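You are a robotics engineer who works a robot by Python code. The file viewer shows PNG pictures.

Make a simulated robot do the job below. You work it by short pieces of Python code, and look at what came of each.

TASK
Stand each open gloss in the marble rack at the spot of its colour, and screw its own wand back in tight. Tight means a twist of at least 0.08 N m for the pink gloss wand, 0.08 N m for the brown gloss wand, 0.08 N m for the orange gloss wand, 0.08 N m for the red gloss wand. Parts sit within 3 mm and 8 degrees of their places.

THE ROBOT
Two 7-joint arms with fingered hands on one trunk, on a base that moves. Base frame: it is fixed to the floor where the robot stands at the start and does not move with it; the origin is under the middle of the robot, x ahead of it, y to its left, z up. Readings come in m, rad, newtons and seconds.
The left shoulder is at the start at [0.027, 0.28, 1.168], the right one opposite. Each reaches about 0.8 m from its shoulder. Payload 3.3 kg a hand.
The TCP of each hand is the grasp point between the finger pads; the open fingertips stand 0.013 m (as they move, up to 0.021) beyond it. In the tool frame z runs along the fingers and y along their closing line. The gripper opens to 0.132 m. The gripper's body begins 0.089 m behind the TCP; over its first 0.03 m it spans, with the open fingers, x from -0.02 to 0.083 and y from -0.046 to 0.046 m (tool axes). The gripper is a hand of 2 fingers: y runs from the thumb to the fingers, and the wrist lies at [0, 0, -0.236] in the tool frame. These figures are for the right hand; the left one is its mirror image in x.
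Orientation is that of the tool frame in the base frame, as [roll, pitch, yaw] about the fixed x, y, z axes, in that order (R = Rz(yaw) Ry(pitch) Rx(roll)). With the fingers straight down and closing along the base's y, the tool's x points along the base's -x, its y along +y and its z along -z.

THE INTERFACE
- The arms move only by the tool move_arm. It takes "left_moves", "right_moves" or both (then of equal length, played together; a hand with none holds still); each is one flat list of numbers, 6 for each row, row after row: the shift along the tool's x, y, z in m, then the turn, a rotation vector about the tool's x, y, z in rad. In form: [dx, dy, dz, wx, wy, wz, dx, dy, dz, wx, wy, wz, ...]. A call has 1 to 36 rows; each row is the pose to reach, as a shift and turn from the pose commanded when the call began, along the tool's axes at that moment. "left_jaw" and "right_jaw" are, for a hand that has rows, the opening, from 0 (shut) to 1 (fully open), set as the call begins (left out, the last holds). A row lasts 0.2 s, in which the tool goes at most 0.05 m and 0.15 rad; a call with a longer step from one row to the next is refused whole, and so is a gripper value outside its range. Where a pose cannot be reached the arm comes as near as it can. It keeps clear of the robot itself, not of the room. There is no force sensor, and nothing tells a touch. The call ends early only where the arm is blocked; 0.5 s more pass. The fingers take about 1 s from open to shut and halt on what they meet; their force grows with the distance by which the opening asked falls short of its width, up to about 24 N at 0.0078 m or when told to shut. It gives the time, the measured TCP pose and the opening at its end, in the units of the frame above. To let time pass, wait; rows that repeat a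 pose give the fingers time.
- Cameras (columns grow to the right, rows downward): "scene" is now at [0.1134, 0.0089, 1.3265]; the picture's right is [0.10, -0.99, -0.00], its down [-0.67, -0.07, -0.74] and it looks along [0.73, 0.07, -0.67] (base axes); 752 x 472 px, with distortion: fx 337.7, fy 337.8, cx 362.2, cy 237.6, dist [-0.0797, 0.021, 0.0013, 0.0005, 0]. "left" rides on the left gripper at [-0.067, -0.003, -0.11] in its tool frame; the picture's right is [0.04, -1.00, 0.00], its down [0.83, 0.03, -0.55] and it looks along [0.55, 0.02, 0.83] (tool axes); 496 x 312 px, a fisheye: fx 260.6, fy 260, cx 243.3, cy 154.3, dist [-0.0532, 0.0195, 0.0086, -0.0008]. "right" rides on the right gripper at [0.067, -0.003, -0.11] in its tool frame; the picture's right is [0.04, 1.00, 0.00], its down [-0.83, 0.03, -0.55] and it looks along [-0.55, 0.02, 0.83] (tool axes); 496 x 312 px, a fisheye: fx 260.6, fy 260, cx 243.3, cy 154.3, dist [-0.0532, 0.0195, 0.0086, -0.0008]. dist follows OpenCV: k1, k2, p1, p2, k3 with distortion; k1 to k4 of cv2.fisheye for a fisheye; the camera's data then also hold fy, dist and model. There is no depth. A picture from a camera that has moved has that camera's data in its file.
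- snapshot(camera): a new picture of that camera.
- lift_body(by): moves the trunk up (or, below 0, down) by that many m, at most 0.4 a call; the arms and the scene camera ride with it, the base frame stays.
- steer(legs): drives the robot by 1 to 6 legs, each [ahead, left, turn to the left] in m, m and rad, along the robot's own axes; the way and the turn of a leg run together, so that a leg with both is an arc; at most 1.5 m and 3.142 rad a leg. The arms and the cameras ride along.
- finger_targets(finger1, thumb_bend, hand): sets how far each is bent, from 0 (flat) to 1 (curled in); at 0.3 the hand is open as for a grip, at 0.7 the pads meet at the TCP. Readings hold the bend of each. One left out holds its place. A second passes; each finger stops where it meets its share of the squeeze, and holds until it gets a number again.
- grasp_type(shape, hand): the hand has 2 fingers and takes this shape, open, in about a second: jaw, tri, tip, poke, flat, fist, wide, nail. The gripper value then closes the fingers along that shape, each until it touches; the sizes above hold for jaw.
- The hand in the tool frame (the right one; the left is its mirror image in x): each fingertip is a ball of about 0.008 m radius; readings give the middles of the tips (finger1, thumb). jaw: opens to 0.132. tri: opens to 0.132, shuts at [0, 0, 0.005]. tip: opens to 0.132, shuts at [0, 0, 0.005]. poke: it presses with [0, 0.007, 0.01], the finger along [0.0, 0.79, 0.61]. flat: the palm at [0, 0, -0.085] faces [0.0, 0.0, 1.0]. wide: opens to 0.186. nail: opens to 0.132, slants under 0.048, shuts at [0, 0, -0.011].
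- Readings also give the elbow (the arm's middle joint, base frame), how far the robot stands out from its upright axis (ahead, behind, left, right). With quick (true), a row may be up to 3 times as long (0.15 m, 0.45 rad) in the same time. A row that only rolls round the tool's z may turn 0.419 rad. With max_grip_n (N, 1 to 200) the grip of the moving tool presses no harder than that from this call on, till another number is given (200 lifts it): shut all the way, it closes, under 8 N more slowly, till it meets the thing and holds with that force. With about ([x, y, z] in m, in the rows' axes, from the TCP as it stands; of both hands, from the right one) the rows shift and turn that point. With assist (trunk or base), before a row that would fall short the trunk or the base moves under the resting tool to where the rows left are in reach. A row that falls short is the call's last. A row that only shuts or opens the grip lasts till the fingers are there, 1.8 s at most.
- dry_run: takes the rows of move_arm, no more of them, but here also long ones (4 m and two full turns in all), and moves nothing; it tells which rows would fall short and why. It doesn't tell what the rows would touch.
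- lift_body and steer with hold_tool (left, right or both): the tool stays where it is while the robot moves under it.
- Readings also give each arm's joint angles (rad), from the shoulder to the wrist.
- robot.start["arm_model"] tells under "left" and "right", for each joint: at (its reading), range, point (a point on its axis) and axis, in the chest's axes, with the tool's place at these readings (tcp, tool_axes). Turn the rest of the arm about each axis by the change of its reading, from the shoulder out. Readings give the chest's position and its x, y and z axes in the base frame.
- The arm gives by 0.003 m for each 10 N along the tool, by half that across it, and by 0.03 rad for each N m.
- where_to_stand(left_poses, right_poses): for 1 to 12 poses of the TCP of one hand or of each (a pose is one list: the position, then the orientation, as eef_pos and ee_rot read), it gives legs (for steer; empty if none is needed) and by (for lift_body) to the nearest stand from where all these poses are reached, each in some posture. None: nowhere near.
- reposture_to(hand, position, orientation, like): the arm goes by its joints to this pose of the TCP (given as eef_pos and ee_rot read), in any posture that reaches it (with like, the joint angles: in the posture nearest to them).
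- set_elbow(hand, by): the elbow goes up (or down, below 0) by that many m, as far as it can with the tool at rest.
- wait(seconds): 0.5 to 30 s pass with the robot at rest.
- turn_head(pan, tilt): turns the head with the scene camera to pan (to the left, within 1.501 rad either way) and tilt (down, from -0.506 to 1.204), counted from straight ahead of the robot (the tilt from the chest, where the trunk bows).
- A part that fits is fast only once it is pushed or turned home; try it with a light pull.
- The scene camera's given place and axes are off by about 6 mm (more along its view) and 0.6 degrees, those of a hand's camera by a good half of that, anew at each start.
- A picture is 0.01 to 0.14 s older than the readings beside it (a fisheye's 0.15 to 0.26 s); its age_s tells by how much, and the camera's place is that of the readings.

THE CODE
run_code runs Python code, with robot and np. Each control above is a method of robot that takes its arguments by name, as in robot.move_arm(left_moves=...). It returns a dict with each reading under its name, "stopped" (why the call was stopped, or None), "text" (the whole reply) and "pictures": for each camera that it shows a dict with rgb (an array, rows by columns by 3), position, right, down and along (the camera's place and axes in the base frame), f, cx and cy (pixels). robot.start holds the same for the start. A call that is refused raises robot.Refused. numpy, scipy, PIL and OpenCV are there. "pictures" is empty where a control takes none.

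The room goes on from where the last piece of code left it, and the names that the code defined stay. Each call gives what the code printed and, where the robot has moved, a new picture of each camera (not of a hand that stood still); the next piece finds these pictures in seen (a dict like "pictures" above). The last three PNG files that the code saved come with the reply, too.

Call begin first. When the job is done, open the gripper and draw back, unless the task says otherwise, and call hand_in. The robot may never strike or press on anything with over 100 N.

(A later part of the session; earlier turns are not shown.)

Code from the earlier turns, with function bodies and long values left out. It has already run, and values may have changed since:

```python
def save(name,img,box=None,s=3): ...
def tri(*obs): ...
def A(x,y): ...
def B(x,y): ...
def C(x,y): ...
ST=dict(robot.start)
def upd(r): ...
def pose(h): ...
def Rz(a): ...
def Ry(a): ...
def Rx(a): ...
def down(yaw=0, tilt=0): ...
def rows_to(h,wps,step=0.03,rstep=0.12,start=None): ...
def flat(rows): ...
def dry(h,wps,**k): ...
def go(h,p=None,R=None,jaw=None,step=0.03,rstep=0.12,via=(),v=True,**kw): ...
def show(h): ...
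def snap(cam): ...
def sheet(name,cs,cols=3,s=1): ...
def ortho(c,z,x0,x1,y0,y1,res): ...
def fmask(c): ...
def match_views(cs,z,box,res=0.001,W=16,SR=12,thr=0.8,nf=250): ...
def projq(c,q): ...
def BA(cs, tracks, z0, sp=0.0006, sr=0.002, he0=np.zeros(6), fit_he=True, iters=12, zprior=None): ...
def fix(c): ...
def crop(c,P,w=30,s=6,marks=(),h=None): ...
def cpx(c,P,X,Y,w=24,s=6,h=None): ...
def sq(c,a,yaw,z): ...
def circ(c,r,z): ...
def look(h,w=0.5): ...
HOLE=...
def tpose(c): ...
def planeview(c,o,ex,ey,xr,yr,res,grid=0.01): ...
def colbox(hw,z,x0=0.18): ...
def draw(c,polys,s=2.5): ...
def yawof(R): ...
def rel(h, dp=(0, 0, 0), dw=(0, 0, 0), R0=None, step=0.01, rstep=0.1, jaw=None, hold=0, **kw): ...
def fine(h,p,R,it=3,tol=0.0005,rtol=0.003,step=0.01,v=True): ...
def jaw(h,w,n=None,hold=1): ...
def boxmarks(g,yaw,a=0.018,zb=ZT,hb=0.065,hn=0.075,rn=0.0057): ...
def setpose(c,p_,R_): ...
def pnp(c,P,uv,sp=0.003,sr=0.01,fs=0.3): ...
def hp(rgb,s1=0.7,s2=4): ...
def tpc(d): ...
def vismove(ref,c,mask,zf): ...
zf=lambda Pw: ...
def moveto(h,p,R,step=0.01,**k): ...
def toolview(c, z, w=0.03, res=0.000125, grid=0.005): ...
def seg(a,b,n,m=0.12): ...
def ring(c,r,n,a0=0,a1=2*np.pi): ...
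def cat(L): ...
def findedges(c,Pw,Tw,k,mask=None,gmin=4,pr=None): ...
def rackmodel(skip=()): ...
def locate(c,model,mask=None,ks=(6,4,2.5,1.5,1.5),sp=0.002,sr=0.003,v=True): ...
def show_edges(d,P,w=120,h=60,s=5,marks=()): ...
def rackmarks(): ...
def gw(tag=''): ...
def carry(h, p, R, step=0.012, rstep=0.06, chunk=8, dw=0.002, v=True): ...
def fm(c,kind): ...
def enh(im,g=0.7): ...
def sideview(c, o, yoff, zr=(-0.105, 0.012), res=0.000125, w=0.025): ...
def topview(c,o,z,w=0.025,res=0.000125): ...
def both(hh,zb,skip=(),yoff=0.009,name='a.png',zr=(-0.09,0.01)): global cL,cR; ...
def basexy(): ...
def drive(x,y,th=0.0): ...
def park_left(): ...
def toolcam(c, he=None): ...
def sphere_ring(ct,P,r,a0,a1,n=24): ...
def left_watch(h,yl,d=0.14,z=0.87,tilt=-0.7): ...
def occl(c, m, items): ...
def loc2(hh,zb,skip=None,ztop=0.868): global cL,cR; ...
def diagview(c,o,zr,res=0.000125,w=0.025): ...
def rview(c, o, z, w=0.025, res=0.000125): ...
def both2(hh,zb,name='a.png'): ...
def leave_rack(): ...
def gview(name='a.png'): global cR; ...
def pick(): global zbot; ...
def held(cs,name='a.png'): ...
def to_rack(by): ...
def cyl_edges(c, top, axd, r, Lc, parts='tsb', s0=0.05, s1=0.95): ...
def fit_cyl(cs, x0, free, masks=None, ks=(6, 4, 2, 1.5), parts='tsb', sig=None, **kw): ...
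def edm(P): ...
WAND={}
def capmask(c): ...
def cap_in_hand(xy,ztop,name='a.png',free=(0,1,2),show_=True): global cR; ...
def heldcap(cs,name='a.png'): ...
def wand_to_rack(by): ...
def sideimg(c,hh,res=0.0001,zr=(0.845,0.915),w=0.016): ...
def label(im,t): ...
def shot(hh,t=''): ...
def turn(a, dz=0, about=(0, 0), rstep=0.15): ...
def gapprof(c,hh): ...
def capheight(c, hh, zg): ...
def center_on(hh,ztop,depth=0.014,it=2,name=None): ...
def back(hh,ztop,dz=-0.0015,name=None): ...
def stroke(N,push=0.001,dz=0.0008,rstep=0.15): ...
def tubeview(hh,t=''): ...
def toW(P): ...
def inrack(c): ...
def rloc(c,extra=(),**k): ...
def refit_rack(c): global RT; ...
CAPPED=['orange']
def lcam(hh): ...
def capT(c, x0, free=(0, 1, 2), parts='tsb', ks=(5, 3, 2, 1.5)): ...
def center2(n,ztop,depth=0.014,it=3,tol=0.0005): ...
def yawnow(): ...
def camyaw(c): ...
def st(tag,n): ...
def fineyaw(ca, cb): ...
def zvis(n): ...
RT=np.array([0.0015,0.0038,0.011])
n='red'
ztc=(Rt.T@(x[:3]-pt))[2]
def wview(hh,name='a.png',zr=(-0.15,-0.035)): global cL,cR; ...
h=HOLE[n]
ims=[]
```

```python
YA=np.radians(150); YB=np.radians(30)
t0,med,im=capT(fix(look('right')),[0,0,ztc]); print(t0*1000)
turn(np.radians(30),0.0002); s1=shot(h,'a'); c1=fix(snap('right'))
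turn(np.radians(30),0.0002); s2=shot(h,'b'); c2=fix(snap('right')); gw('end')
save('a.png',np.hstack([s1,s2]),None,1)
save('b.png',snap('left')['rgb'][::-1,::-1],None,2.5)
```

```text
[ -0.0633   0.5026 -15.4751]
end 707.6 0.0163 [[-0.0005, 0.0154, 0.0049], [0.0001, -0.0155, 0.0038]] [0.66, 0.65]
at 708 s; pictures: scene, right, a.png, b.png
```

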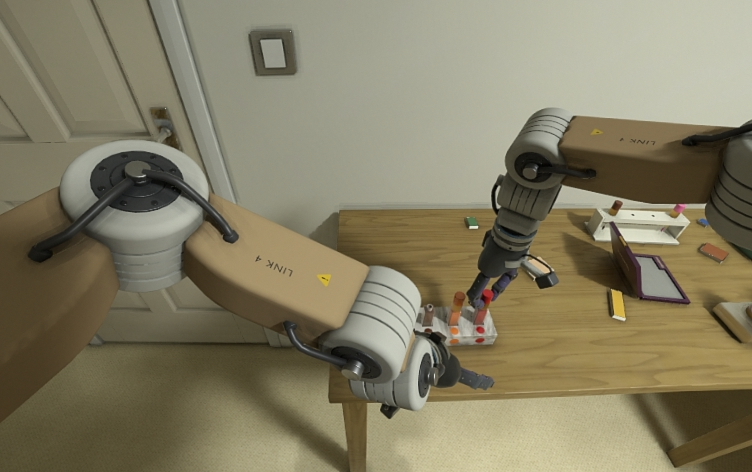

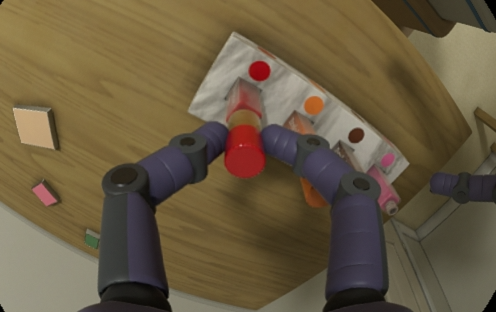

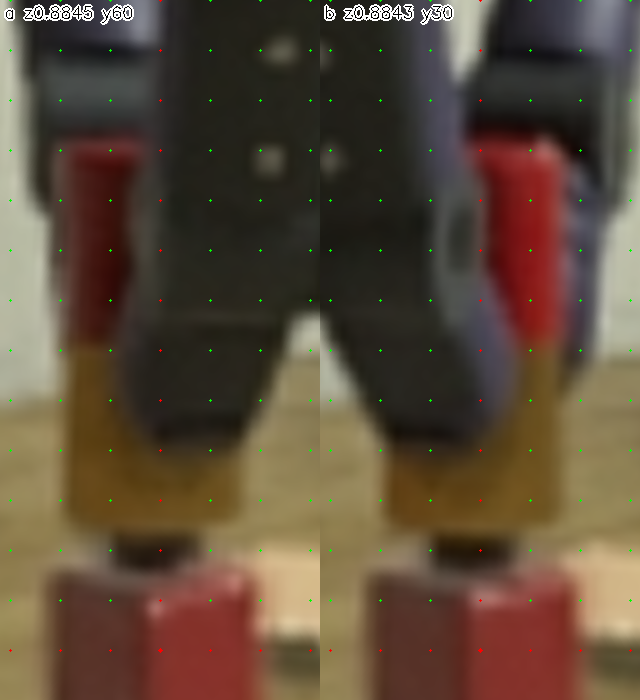

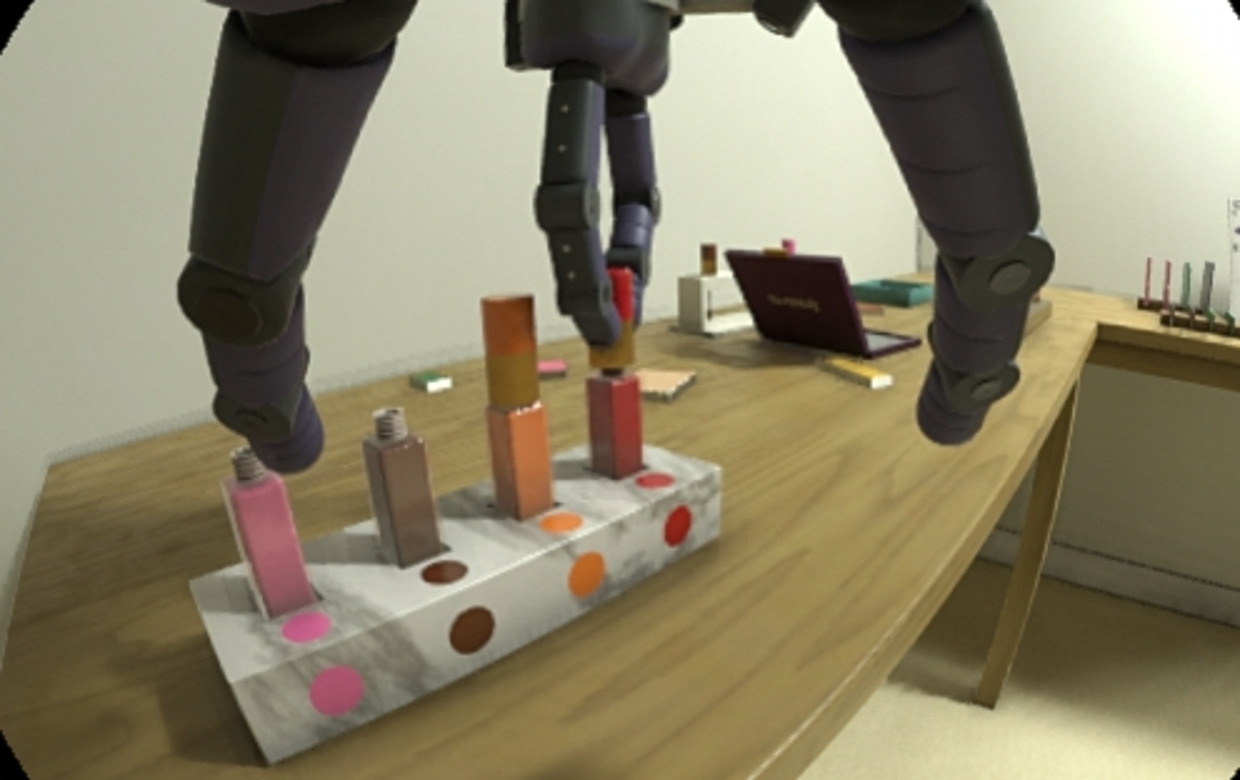

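```python
def back2(n,ztop,ya=None,dz=-0.0015,it=3):
    ya=YA if ya is None else ya
    jaw('right',0.029); turn(-(ya-yawof(pose('right')[1])%(2*np.pi)),dz,rstep=0.3)
    t,im=center2(n,ztop,it=it,tol=0.0006); c=lcam(HOLE[n]); zb_=capheight(c,HOLE[n],ztop)
    s=label(sideimg(c,HOLE[n]),'band %.4f'%zb_); print('band %.4f'%zb_)
    return zb_,np.vstack([s,im[:400,:320]]),t
zb,s,t=back2(n,0.8998); print(s.shape); save('a.png',s,None,1)
```

```text
width 0.03 [[-0.0006, 0.022, 0.0048], [-0.0003, -0.0233, 0.0049]]
  cap in tool [  1.2225   0.4615 -15.9375] rack guess [  0.6975   0.9861 -14.9527] med 0.22 yaw 149.1
  cap in tool [ -0.3691  -0.3701 -14.3607] rack guess [ -1.0642   0.3842 -13.3174] med 0.21 yaw 149.0
band 0.8805
(1100, 320, 3)
at 712 s; pictures: scene, right, a.png
```

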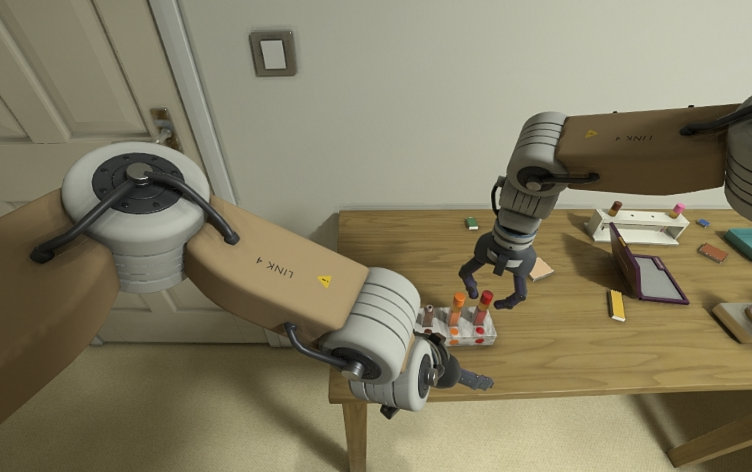

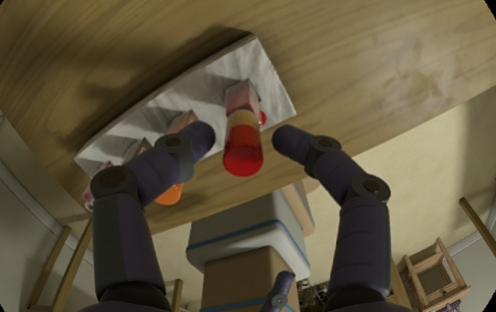

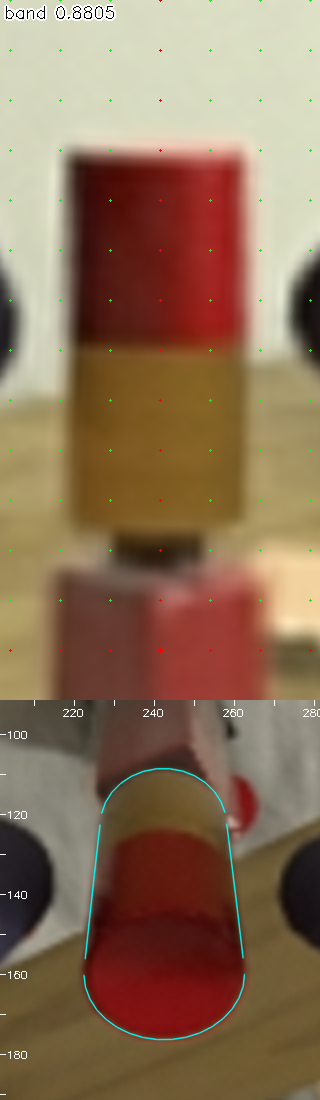

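```python
S=[s]; ZB=[zb]
for k in range(2):
    stroke(6); zb,s,t=back2(n,ZB[-1]+0.0192-0.0008); S.append(s); ZB.append(zb)
print(ZB); save('a.png',np.hstack(S),None,1)
```

```text
width 0.0182 [[0.0004, 0.0158, 0.0039], [-0.0001, -0.0152, 0.0045]]
end yaw 29.8 716.7 0.017 [[0.0004, 0.0158, 0.0039], [-0.0001, -0.0152, 0.0045]] [0.66, 0.65]
width 0.0287 [[-0.0005, 0.0225, 0.0056], [-0.0005, -0.023, 0.0052]]
  cap in tool [  0.5822  -0.1675 -12.1076] rack guess [  0.66     0.2785 -11.7112] med 0.24 yaw 149.1
  cap in tool [  0.1524   0.3162 -14.3543] rack guess [  0.1712   0.71   -14.0893] med 0.25 yaw 149.1
band 0.8793
width 0.0166 [[-0.0001, 0.0168, 0.0048], [0.0005, -0.0143, 0.0035]]
end yaw 29.5 725.9 0.0141 [[-0.0002, 0.0168, 0.0043], [0.0001, -0.0141, 0.0047]] [0.65, 0.67]
width 0.0295 [[0.0004, 0.0235, 0.0055], [-0.0001, -0.0232, 0.0054]]
  cap in tool [ -0.4228  -0.0964 -13.2267] rack guess [ -0.4814   0.5661 -12.7968] med 0.17 yaw 149.1
band 0.8788
[np.float64(0.8805413131922396), np.float64(0.879311988582865), np.float64(0.8787782353452626)]
at 729 s; pictures: scene, a.png
```

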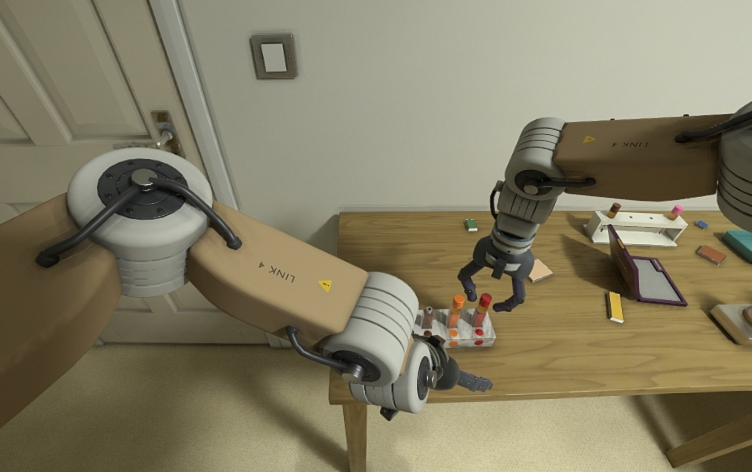

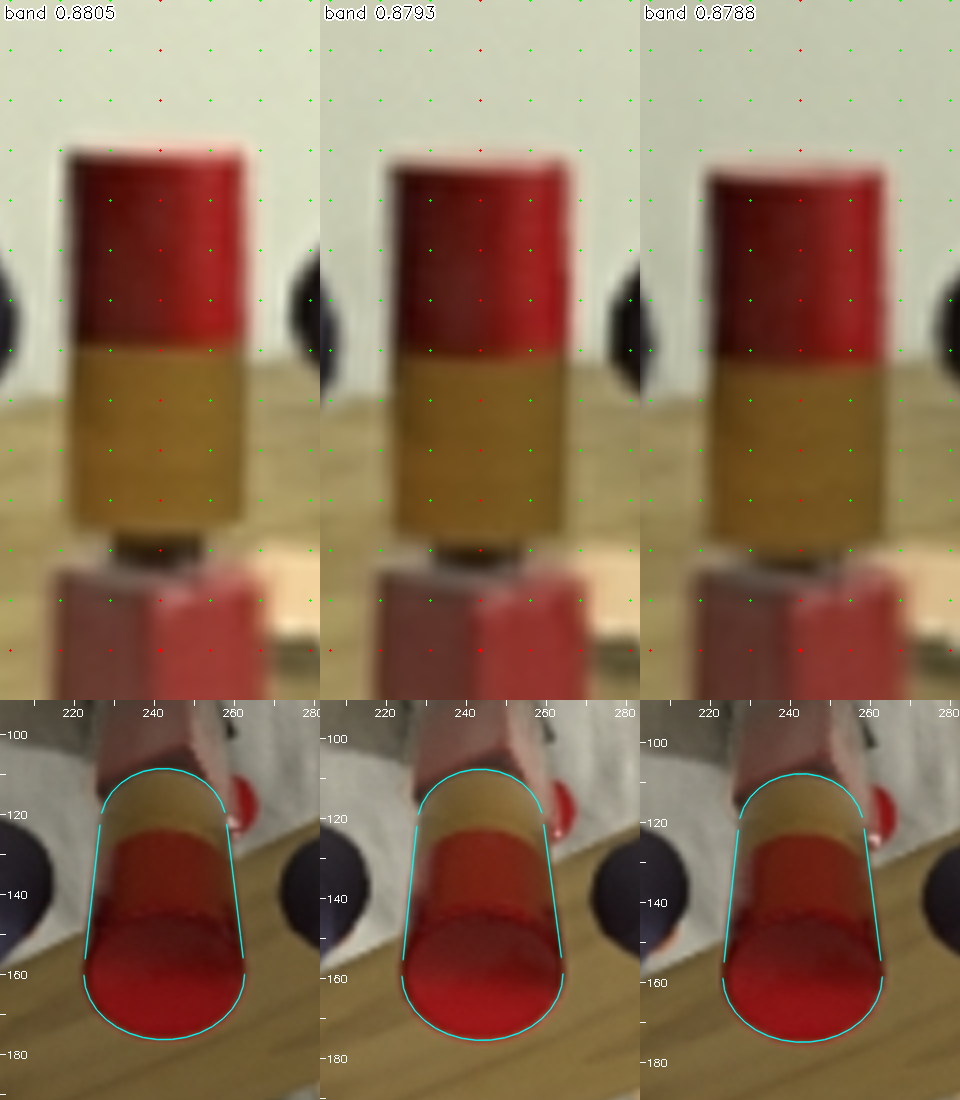

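```python
stroke(6); zb,s,t=back2(n,ZB[-1]+0.0192-0.0008); S.append(s); ZB.append(zb)
def cstroke(n,t,N,stepdeg=15,yb=None,lim=0.0012,push=0.0007):
    global t0,ims
    yb=YB if yb is None else yb
    t0=t.copy(); ims=[]
    jaw('right',0.024); jaw('right',0,N)
    if push: rel('right',[0,0,-push]); t0[2]-=push*0.3
    ta,c=st('grip',n); y=yawof(pose('right')[1])%(2*np.pi); tot=0; slipped=False
    while y-np.radians(stepdeg)>yb-0.05:
        turn(np.radians(stepdeg),0.0025*stepdeg/360); y-=np.radians(stepdeg); tot+=stepdeg
        tb,c=st('%d'%tot,n); t0[:2]=tb[:2]
        if np.hypot(*(tb-ta)[:2])>lim: slipped=True; break
    print('turned',tot,'slipped',slipped,'drift',(tb-ta)[:2]*1000); return slipped
print(ZB)
sl=cstroke(n,t,6,20); save('a.png',np.hstack(ims[:8]),None,0.7)
```

```text
width 0.0156 [[-0.0001, 0.0153, 0.0051], [-0.0001, -0.0153, 0.0038]]
end yaw 29.8 734.1 0.0154 [[-0.0001, 0.0153, 0.0051], [0.0, -0.0139, 0.0043]] [0.65, 0.66]
width 0.0304 [[0.0001, 0.0224, 0.0048], [0.0003, -0.0231, 0.0043]]
  cap in tool [ -0.7073  -0.0538 -12.9359] rack guess [ -0.8289   0.6195 -12.7543] med 0.12 yaw 149.2
  cap in tool [ -0.2029  -0.0769 -13.567 ] rack guess [ -0.5153   0.565  -13.2153] med 0.16 yaw 149.1
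band 0.8777
[np.float64(0.8805413131922396), np.float64(0.879311988582865), np.float64(0.8787782353452626), np.float64(0.8777316164572292)]
width 0.0225 [[0.0003, 0.018, 0.0052], [0.0001, -0.0201, 0.0051]]
width 0.0149 [[0.0, 0.0161, 0.0047], [-0.0002, -0.0144, 0.0044]]
grip cap [-0.554   1.1161] yaw read 2.6111 vis 2.6010 w 0.0147 q7 -1.58
20 cap [-0.693   1.0551] yaw read 2.2677 vis 2.2571 w 0.0146 q7 -1.276
40 cap [-0.6862  1.0813] yaw read 1.9195 vis 1.9091 w 0.0146 q7 -0.97
60 cap [-0.6099  1.1395] yaw read 1.5680 vis 1.5577 w 0.0146 q7 -0.663
80 cap [-1.6522  1.4911] yaw read 1.2208 vis 1.2106 w 0.0141 q7 -0.312
100 cap [-1.9246  1.5106] yaw read 0.8686 vis 0.8560 w 0.0147 q7 0.033
turned 100 slipped True drift [-1.3706  0.3944]
at 749 s; pictures: scene, right, a.png
```

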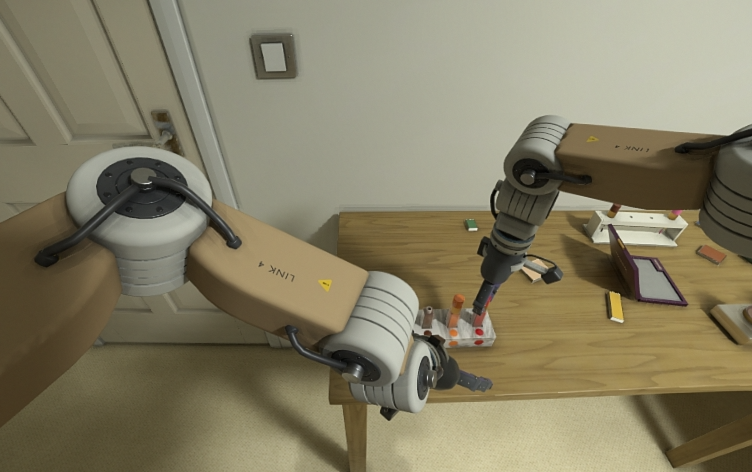

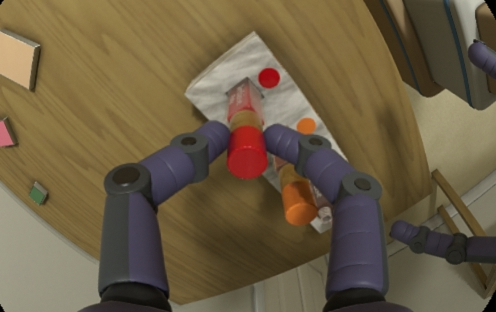

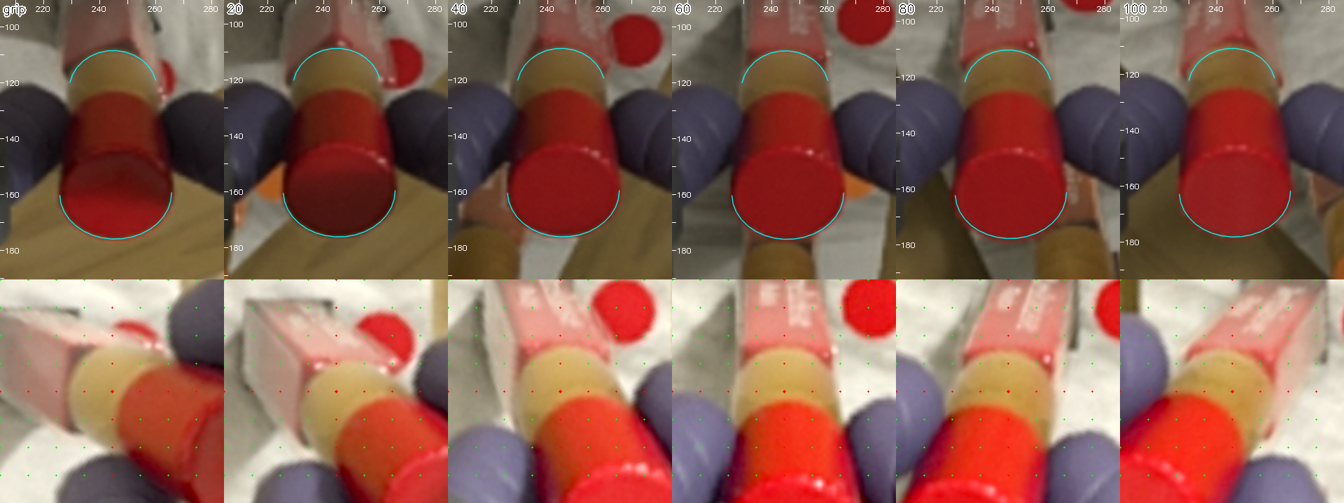

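```python
zb,s,t=back2(n,ZB[-1]+0.0192-0.0007); S.append(s); ZB.append(zb); print(ZB)
c=lcam(h); print('orange',capheight(c,HOLE['orange'],0.8957))
save('a.png',np.hstack(S[-3:]),None,1); print(refit_rack(fix(snap('right'))))
```

```text
width 0.0282 [[-0.0004, 0.0233, 0.005], [-0.0003, -0.0223, 0.0045]]
  cap in tool [  0.5427   0.0262 -13.5859] rack guess [ -0.4969   0.4489 -11.9611] med 0.21 yaw 149.5
band 0.8766
[np.float64(0.8805413131922396), np.float64(0.879311988582865), np.float64(0.8787782353452626), np.float64(0.8777316164572292), np.float64(0.8766494871151512)]
orange 0.8760579268600545
(array([0.0035, 0.0038, 0.0106]), np.float64(0.0013976766583061462))
at 752 s; pictures: scene, right, a.png
```

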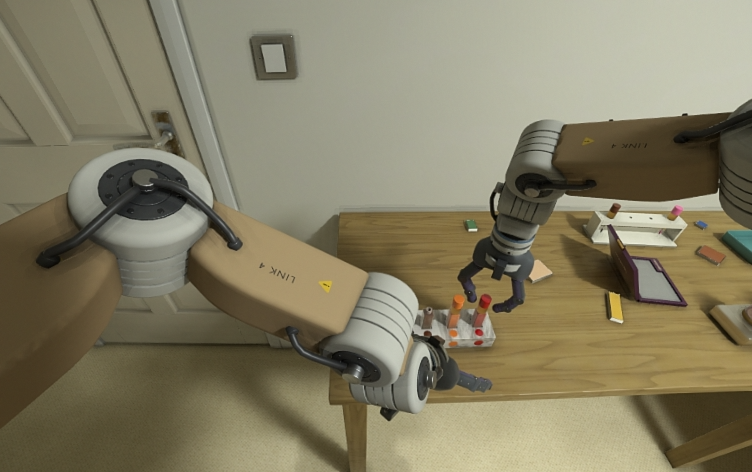

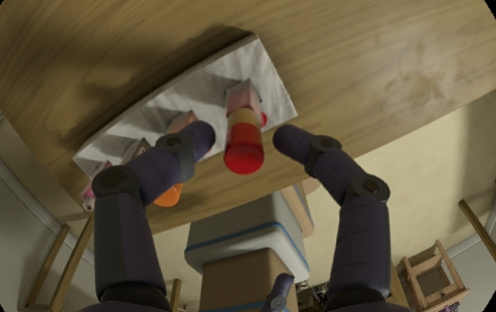

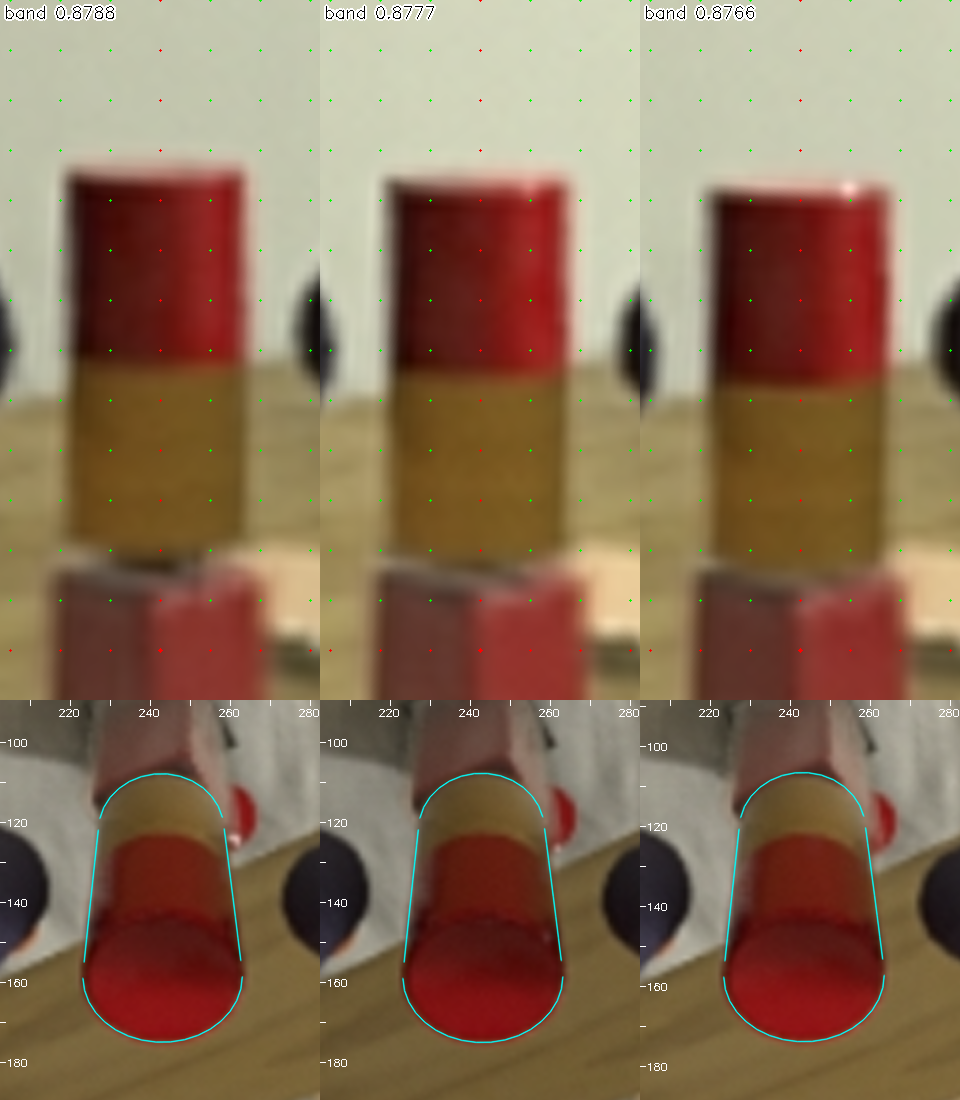

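```python
sl=cstroke(n,t,12,10,lim=0.0015,push=0.0004); save('a.png',np.hstack(ims[-8:]),None,0.7)
```

```text
width 0.0235 [[0.0005, 0.0187, 0.0057], [-0.0002, -0.0198, 0.005]]
width 0.0167 [[0.0006, 0.0146, 0.004], [0.0001, -0.0153, 0.0047]]
grip cap [-0.217   0.7869] yaw read 2.6182 vis 2.6079 w 0.0167 q7 -1.573
10 cap [-0.1056  0.9276] yaw read 2.4457 vis 2.4349 w 0.0167 q7 -1.421
20 cap [-0.2778  0.8072] yaw read 2.2738 vis 2.2635 w 0.0167 q7 -1.269
30 cap [-0.1216  0.798 ] yaw read 2.1005 vis 2.0902 w 0.0167 q7 -1.117
40 cap [-1.8061  0.7541] yaw read 1.9275 vis 1.9171 w 0.0167 q7 -0.967
turned 40 slipped True drift [-1.5891 -0.0329]
at 760 s; pictures: scene, right, a.png
```

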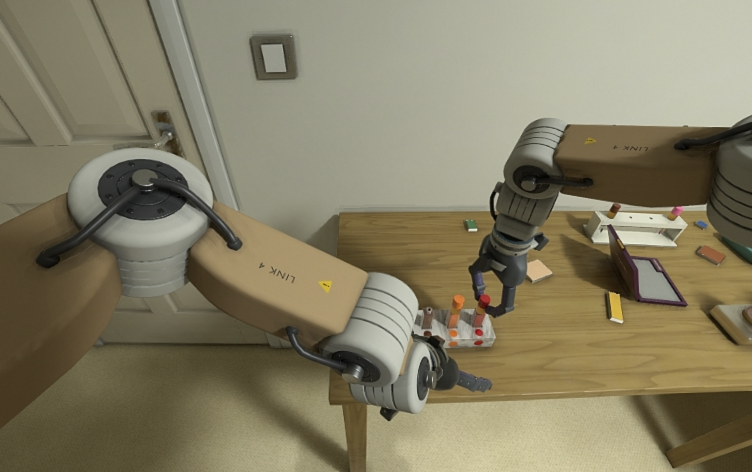

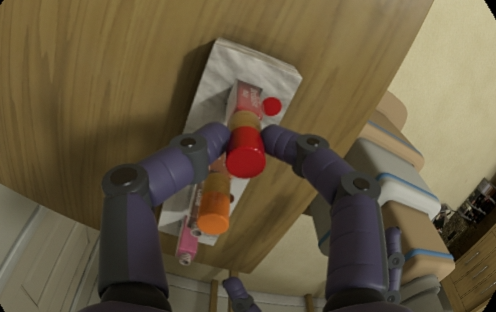

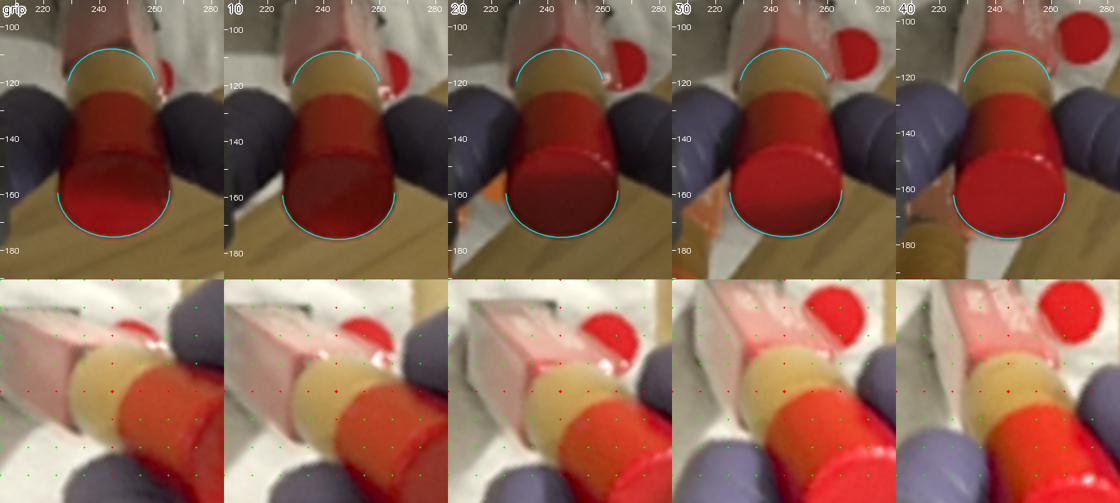

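```python
zb,s,t=back2(n,0.8957,ya=np.radians(135),dz=-0.0005); S.append(s); ZB.append(zb)
sl=cstroke(n,t,12,5,lim=0.0013,push=0.0,yb=np.radians(90)); save('a.png',np.hstack(ims[-8:]),None,0.7)
```

```text
width 0.0297 [[-0.0003, 0.0218, 0.0048], [0.0003, -0.0225, 0.0048]]
  cap in tool [  1.3581   0.1517 -14.2225] rack guess [  1.2533   2.2171 -11.7615] med 0.18 yaw 134.2
  cap in tool [  0.893    0.0621 -14.5962] rack guess [  0.3301   2.3524 -11.5349] med 0.21 yaw 134.1
  cap in tool [ -0.485   -0.1441 -13.7443] rack guess [ -0.6223   2.2018 -10.9539] med 0.19 yaw 134.1
band 0.8766
width 0.0219 [[0.0003, 0.0153, 0.0042], [0.0002, -0.0182, 0.0035]]
width 0.0147 [[-0.0003, 0.0146, 0.0052], [0.0007, -0.0153, 0.0039]]
grip cap [-1.7791  0.0009] yaw read 2.3518 vis 2.3413 w 0.0143 q7 -1.354
5 cap [-1.7912  0.2232] yaw read 2.2666 vis 2.2552 w 0.014 q7 -1.279
10 cap [-2.5151  0.2817] yaw read 2.1821 vis 2.1711 w 0.0139 q7 -1.206
15 cap [-2.061  -0.4637] yaw read 2.0857 vis 2.0753 w 0.0074 q7 -1.126
20 cap [ 0.3964 -0.5915] yaw read 2.0017 vis 1.9916 w 0.0053 q7 -1.056
turned 20 slipped True drift [ 2.1754 -0.5924]
at 771 s; pictures: scene, right, a.png
```

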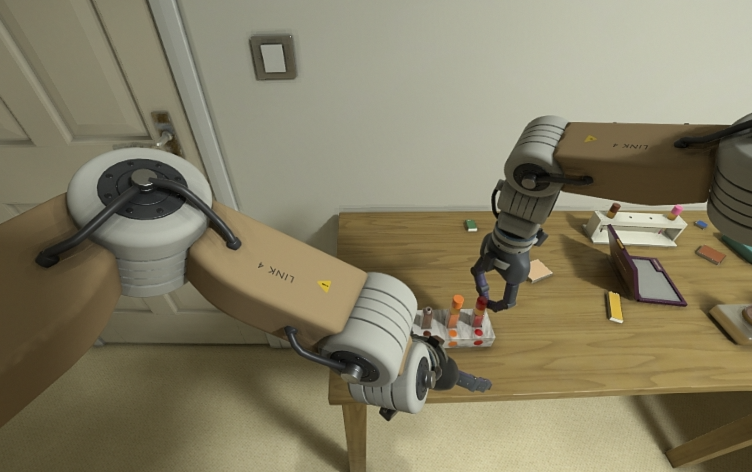

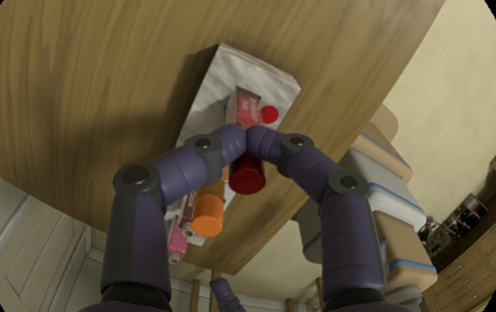

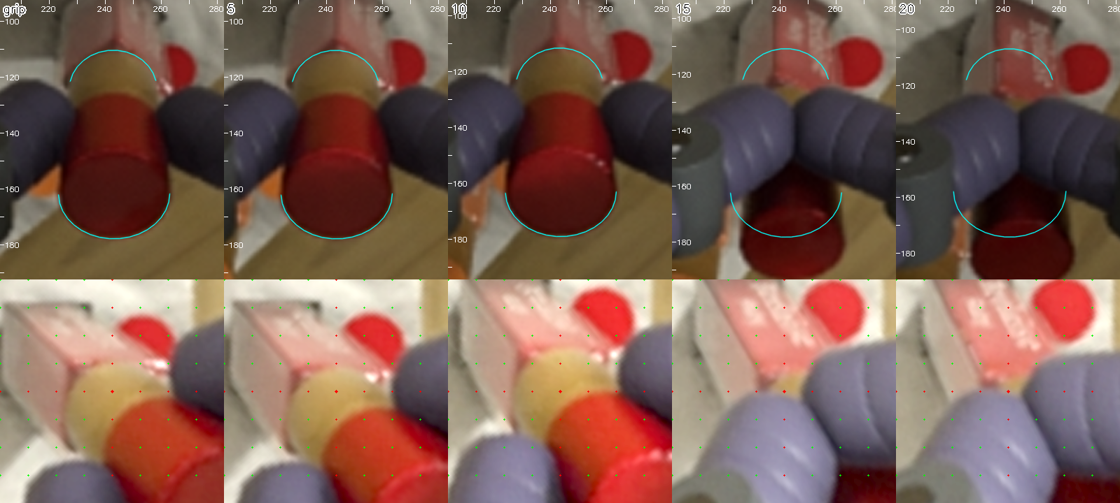

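```python
jaw('right',0.034)
c=fix(look('right')); print(refit_rack(c),RT)
cl=lcam(h); print(refit_rack(fix(snap('left')))); print('band',capheight(cl,h,0.8957),capheight(cl,HOLE['orange'],0.8957))
save('a.png',np.hstack([sideimg(cl,HOLE[k],zr=(0.81,0.91),w=0.02) for k in ('orange','red')]),None,1); show('right')
```

```text
width 0.033 [[0.0001, 0.0261, 0.005], [-0.0001, -0.0248, 0.0049]]
(array([0.003 , 0.003 , 0.0098]), np.float64(0.002209180764114027)) [0.0015 0.0038 0.011 ]
(array([0.0027, 0.0037, 0.0129]), np.float64(0.0008961811860015434))
band 0.8766540092962573 0.8760470090916889
right p [0.6057 0.328  0.8849] z [-0.0003  0.0021 -1.    ] yaw 2.008 w 0.0329 q [1.726, 0.264, -2.08, 1.201, -1.168, 0.29, -1.054] t 772.7
at 773 s; pictures: scene, right, a.png
```

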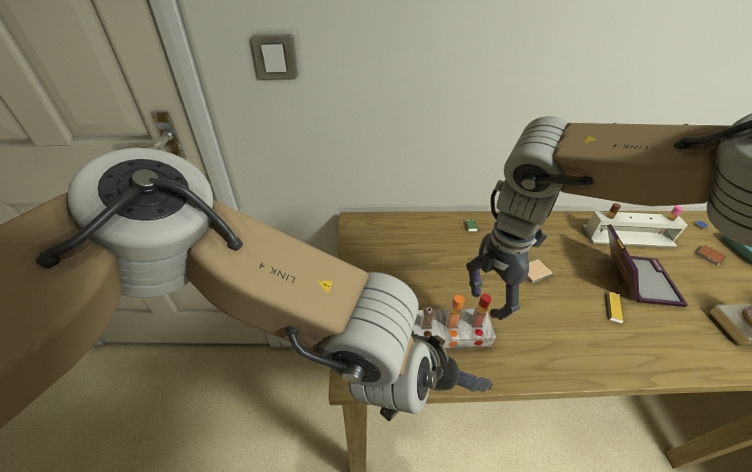

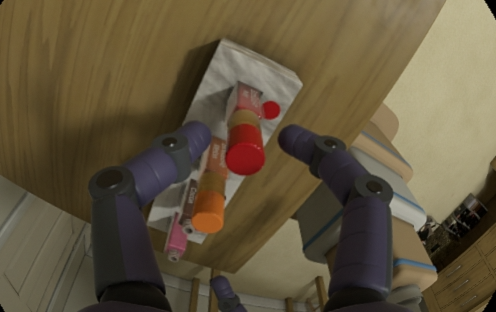

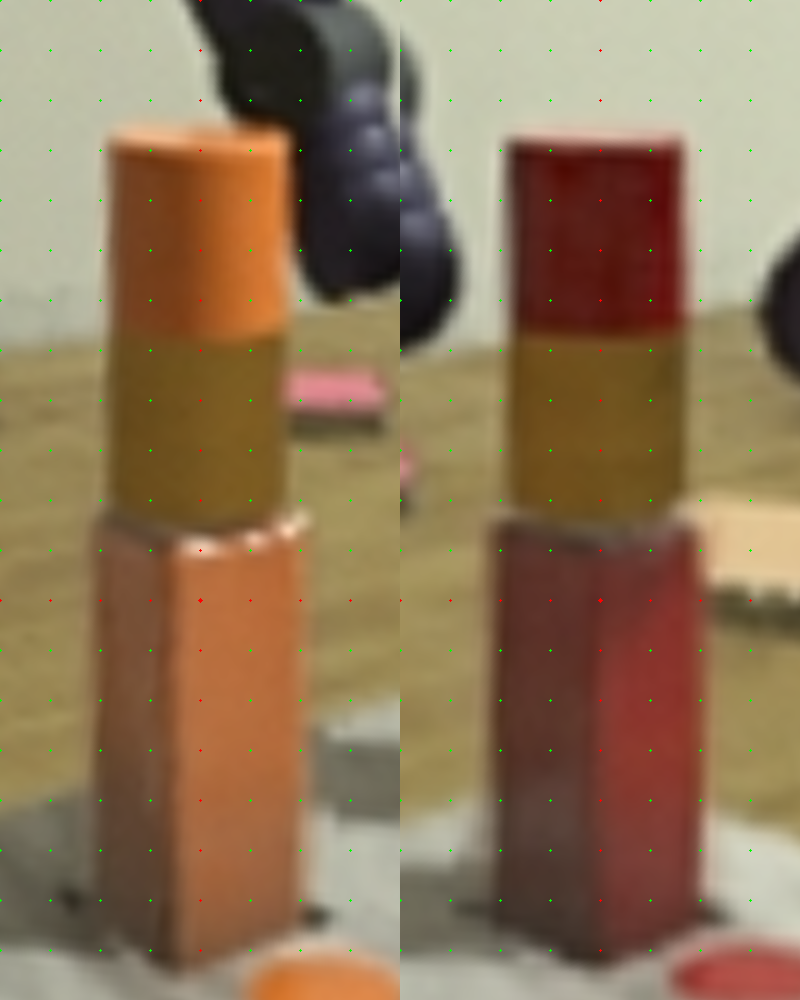

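```python
CAPPED.append('red'); RT=np.array([0.0027,0.0034,0.011])
t,im=center2(n,0.8957,it=1,tol=0.0015)
rel('right',[0,0,0.05],step=0.01); go('right',None,down(np.pi/2),v=False)
leave_rack(); drive(0.125,0.05); drive(0.27,0.0,0.45)
n='brown'; w=WAND[n]
go('right',[w[0],w[1],0.95],down(np.pi/2),jaw=0.036/0.132)
x,pt,Rt,db=cap_in_hand(w,w[2])
```

```text
cap in tool [ -1.2276   0.5234 -12.2243] rack guess [ -1.9861   0.6967 -11.7047] med 0.22 yaw 114.4
  cap in tool [  0.5182  -0.2514 -14.0851] rack guess [ -0.262   -0.1335 -13.3159] med 0.20 yaw 114.4
base [0.1293, 0.0546, 0.007] [0.514, 0.309, 0.521, 0.422] w 0.0329
base [0.2797, 0.0311, 0.443] [0.514, 0.29, 0.52, 0.423] w 0.0329
right p [ 0.8944 -0.0988  0.9518] z [-0.0006  0.002  -1.    ] yaw 1.569 w 0.0345 q [1.897, 0.476, -2.292, 1.016, -1.206, 0.531, -0.588] t 789.5
cap [ 0.8908 -0.0977  0.8874] med 0.17 top in tool mm [-1.2069  2.7403 62.9198] axis at balls [-1.3032  2.6211] yaw 90.1
at 790 s; pictures: scene, right, left, a.png
```

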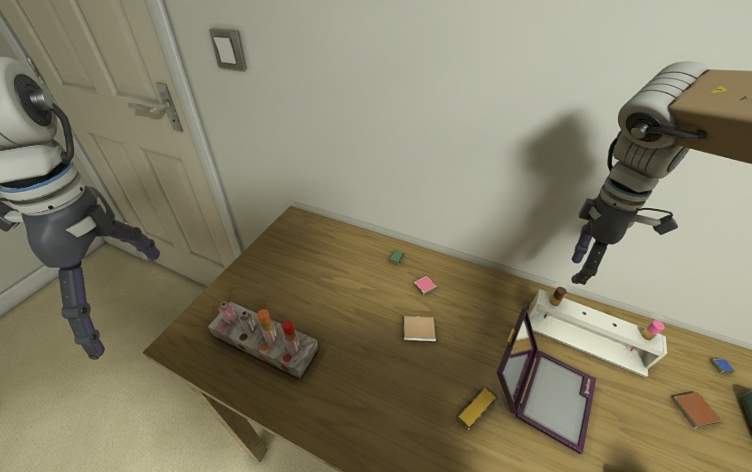

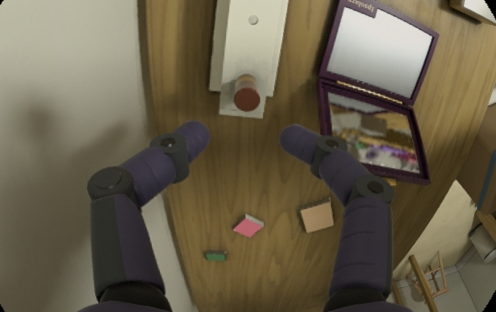

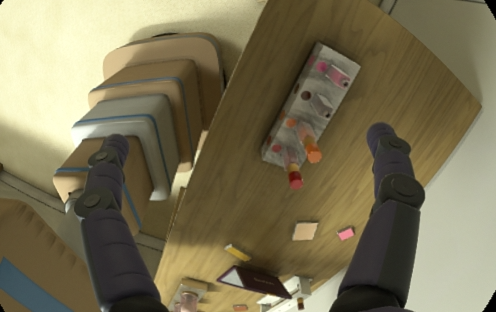

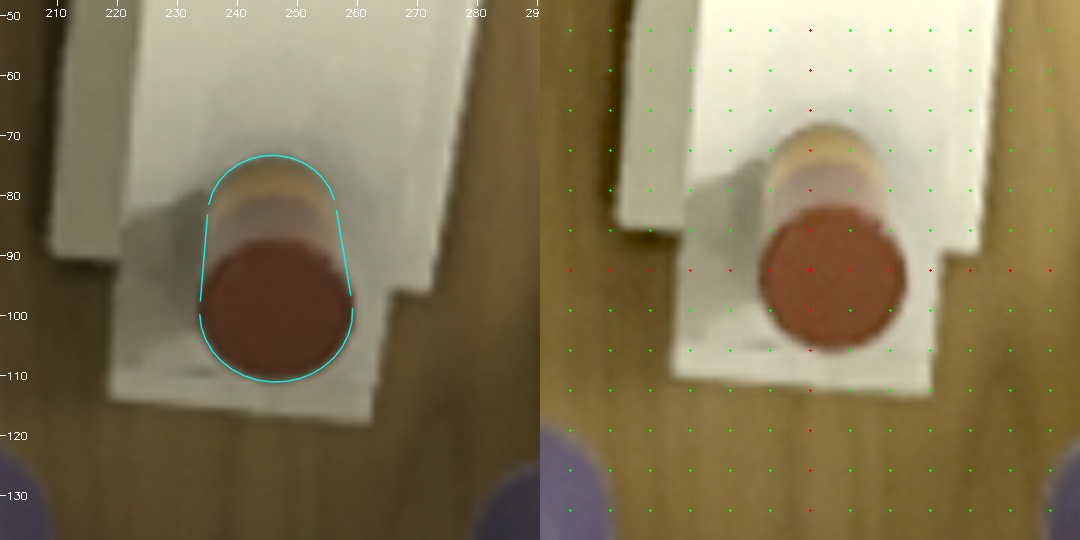

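```python
moveto('right',[x[0],x[1],0.905],down(np.pi/2))
x,pt,Rt,db=cap_in_hand(w,w[2],show_=False)
rel('right',Rt@np.array([db[0]*0.7,db[1]*0.7,0])+[0,0,w[2]-0.014-pt[2]],R0=Rt,step=.005)
for i in range(4):
    x,pt,Rt,db=cap_in_hand(w,w[2])
    if np.hypot(*db[:2])<0.0006 or i==3: break
    rel('right',Rt@np.array([db[0]*0.7,db[1]*0.7,0]),R0=Rt,step=.002)
print(pt)
```

```text
cap [ 0.8913 -0.097   0.8871] med 0.17 top in tool mm [ 0.5682 -1.2801 17.7791] axis at balls [ 0.5659 -1.2745] yaw 90.0
cap [ 0.8902 -0.0963  0.8881] med 0.31 top in tool mm [  0.2548  -0.462  -14.4897] axis at balls [ 0.2785 -0.5071] yaw 90.0
[ 0.8897 -0.096   0.8736]
at 795 s; pictures: scene, right, a.png
```

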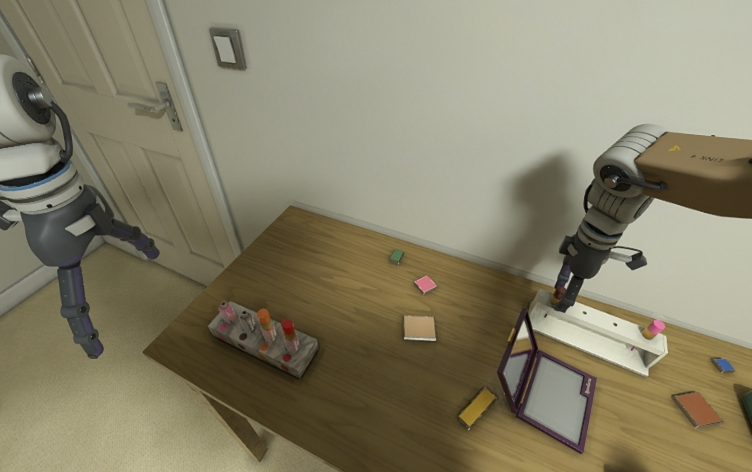

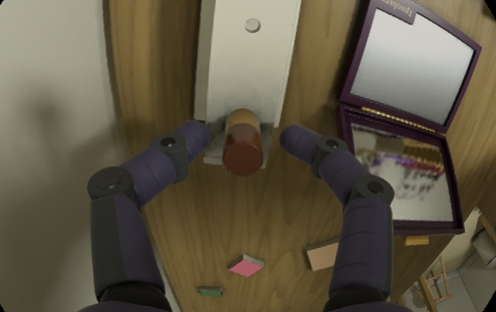

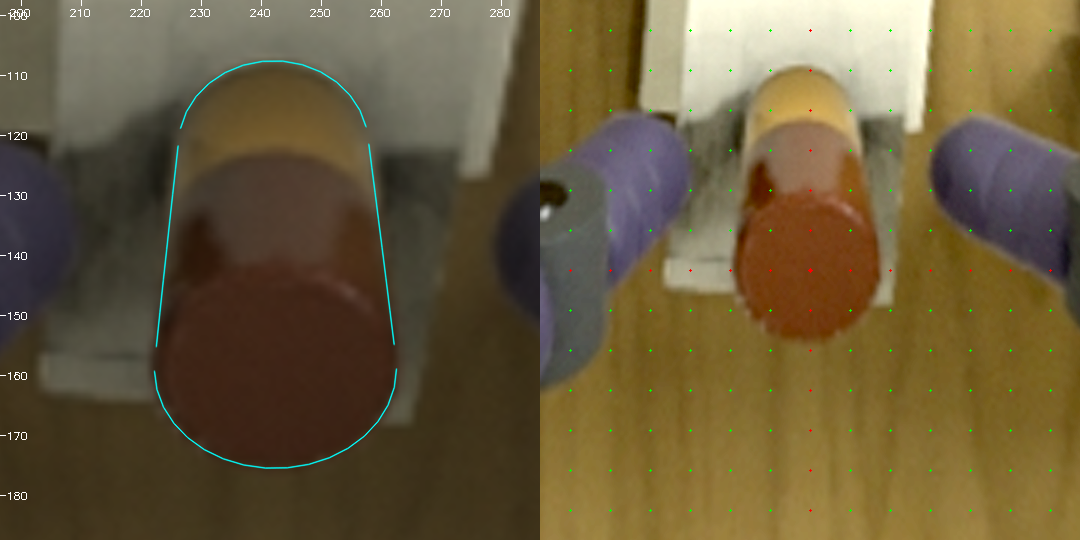

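```python
ztc=(Rt.T@(x[:3]-pt))[2]; print(ztc)
jaw('right',0.024); jaw('right',0,6); E=[fix(look('right'))]
rel('right',[0,0,0.006],step=0.002); E.append(fix(look('right'))); print(ST['right_gripper_width'])
heldcap(E)
```

```text
-0.014489729800807597
width 0.0232 [[-0.0005, 0.0187, 0.0049], [0.0003, -0.0202, 0.0046]]
width 0.0165 [[-0.0004, 0.0161, 0.005], [0.0004, -0.015, 0.0042]]
0.0159
at 799 s; pictures: scene, right, a.png
```

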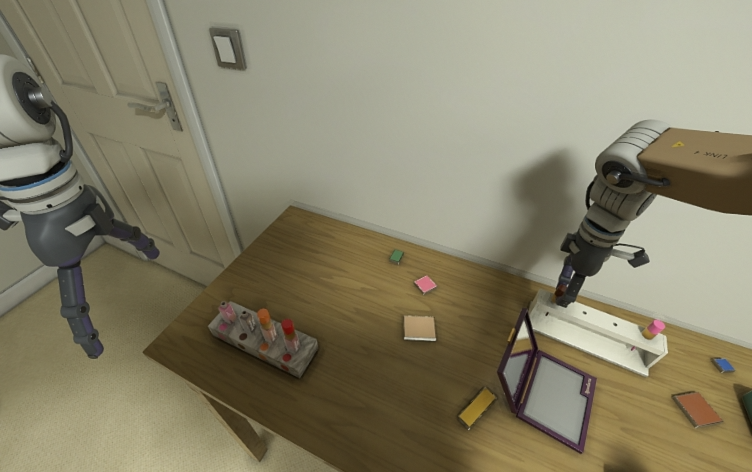

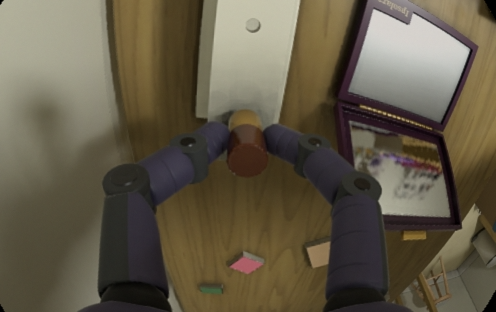

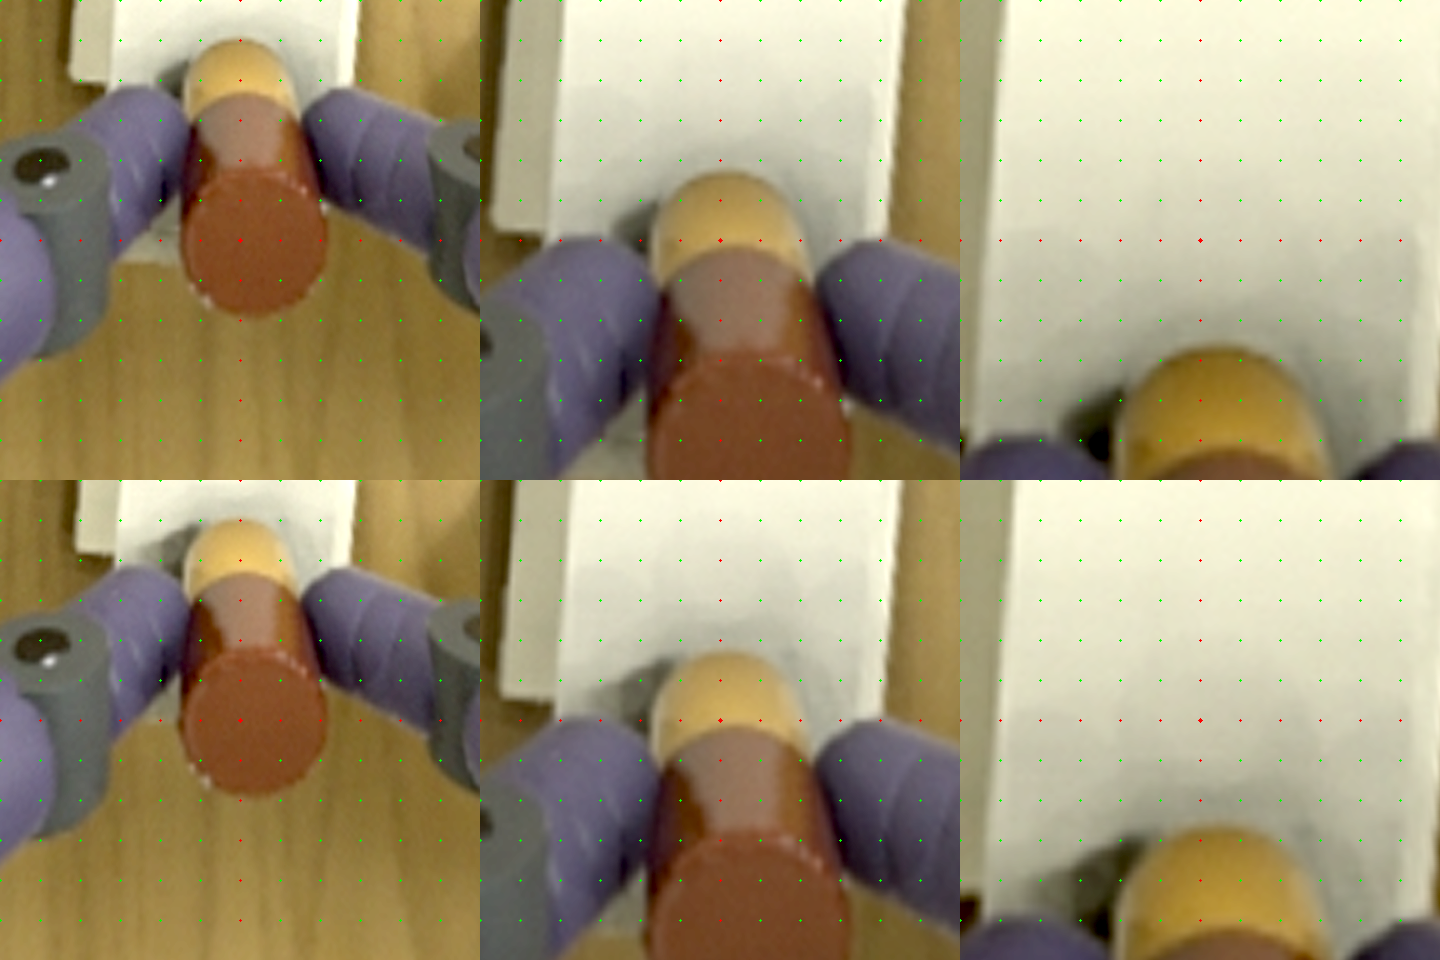

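```python
rel('right',[0,0,0.07],step=0.004); E=[fix(look('right'))]; show('right')
heldcap(E)
```

```text
right p [ 0.8904 -0.0965  0.9486] z [-0.0006  0.     -1.    ] yaw 1.571 w 0.0159 q [1.871, 0.487, -2.215, 1.005, -1.264, 0.478, -0.616] t 803.3
at 803 s; pictures: scene, right, a.png
```

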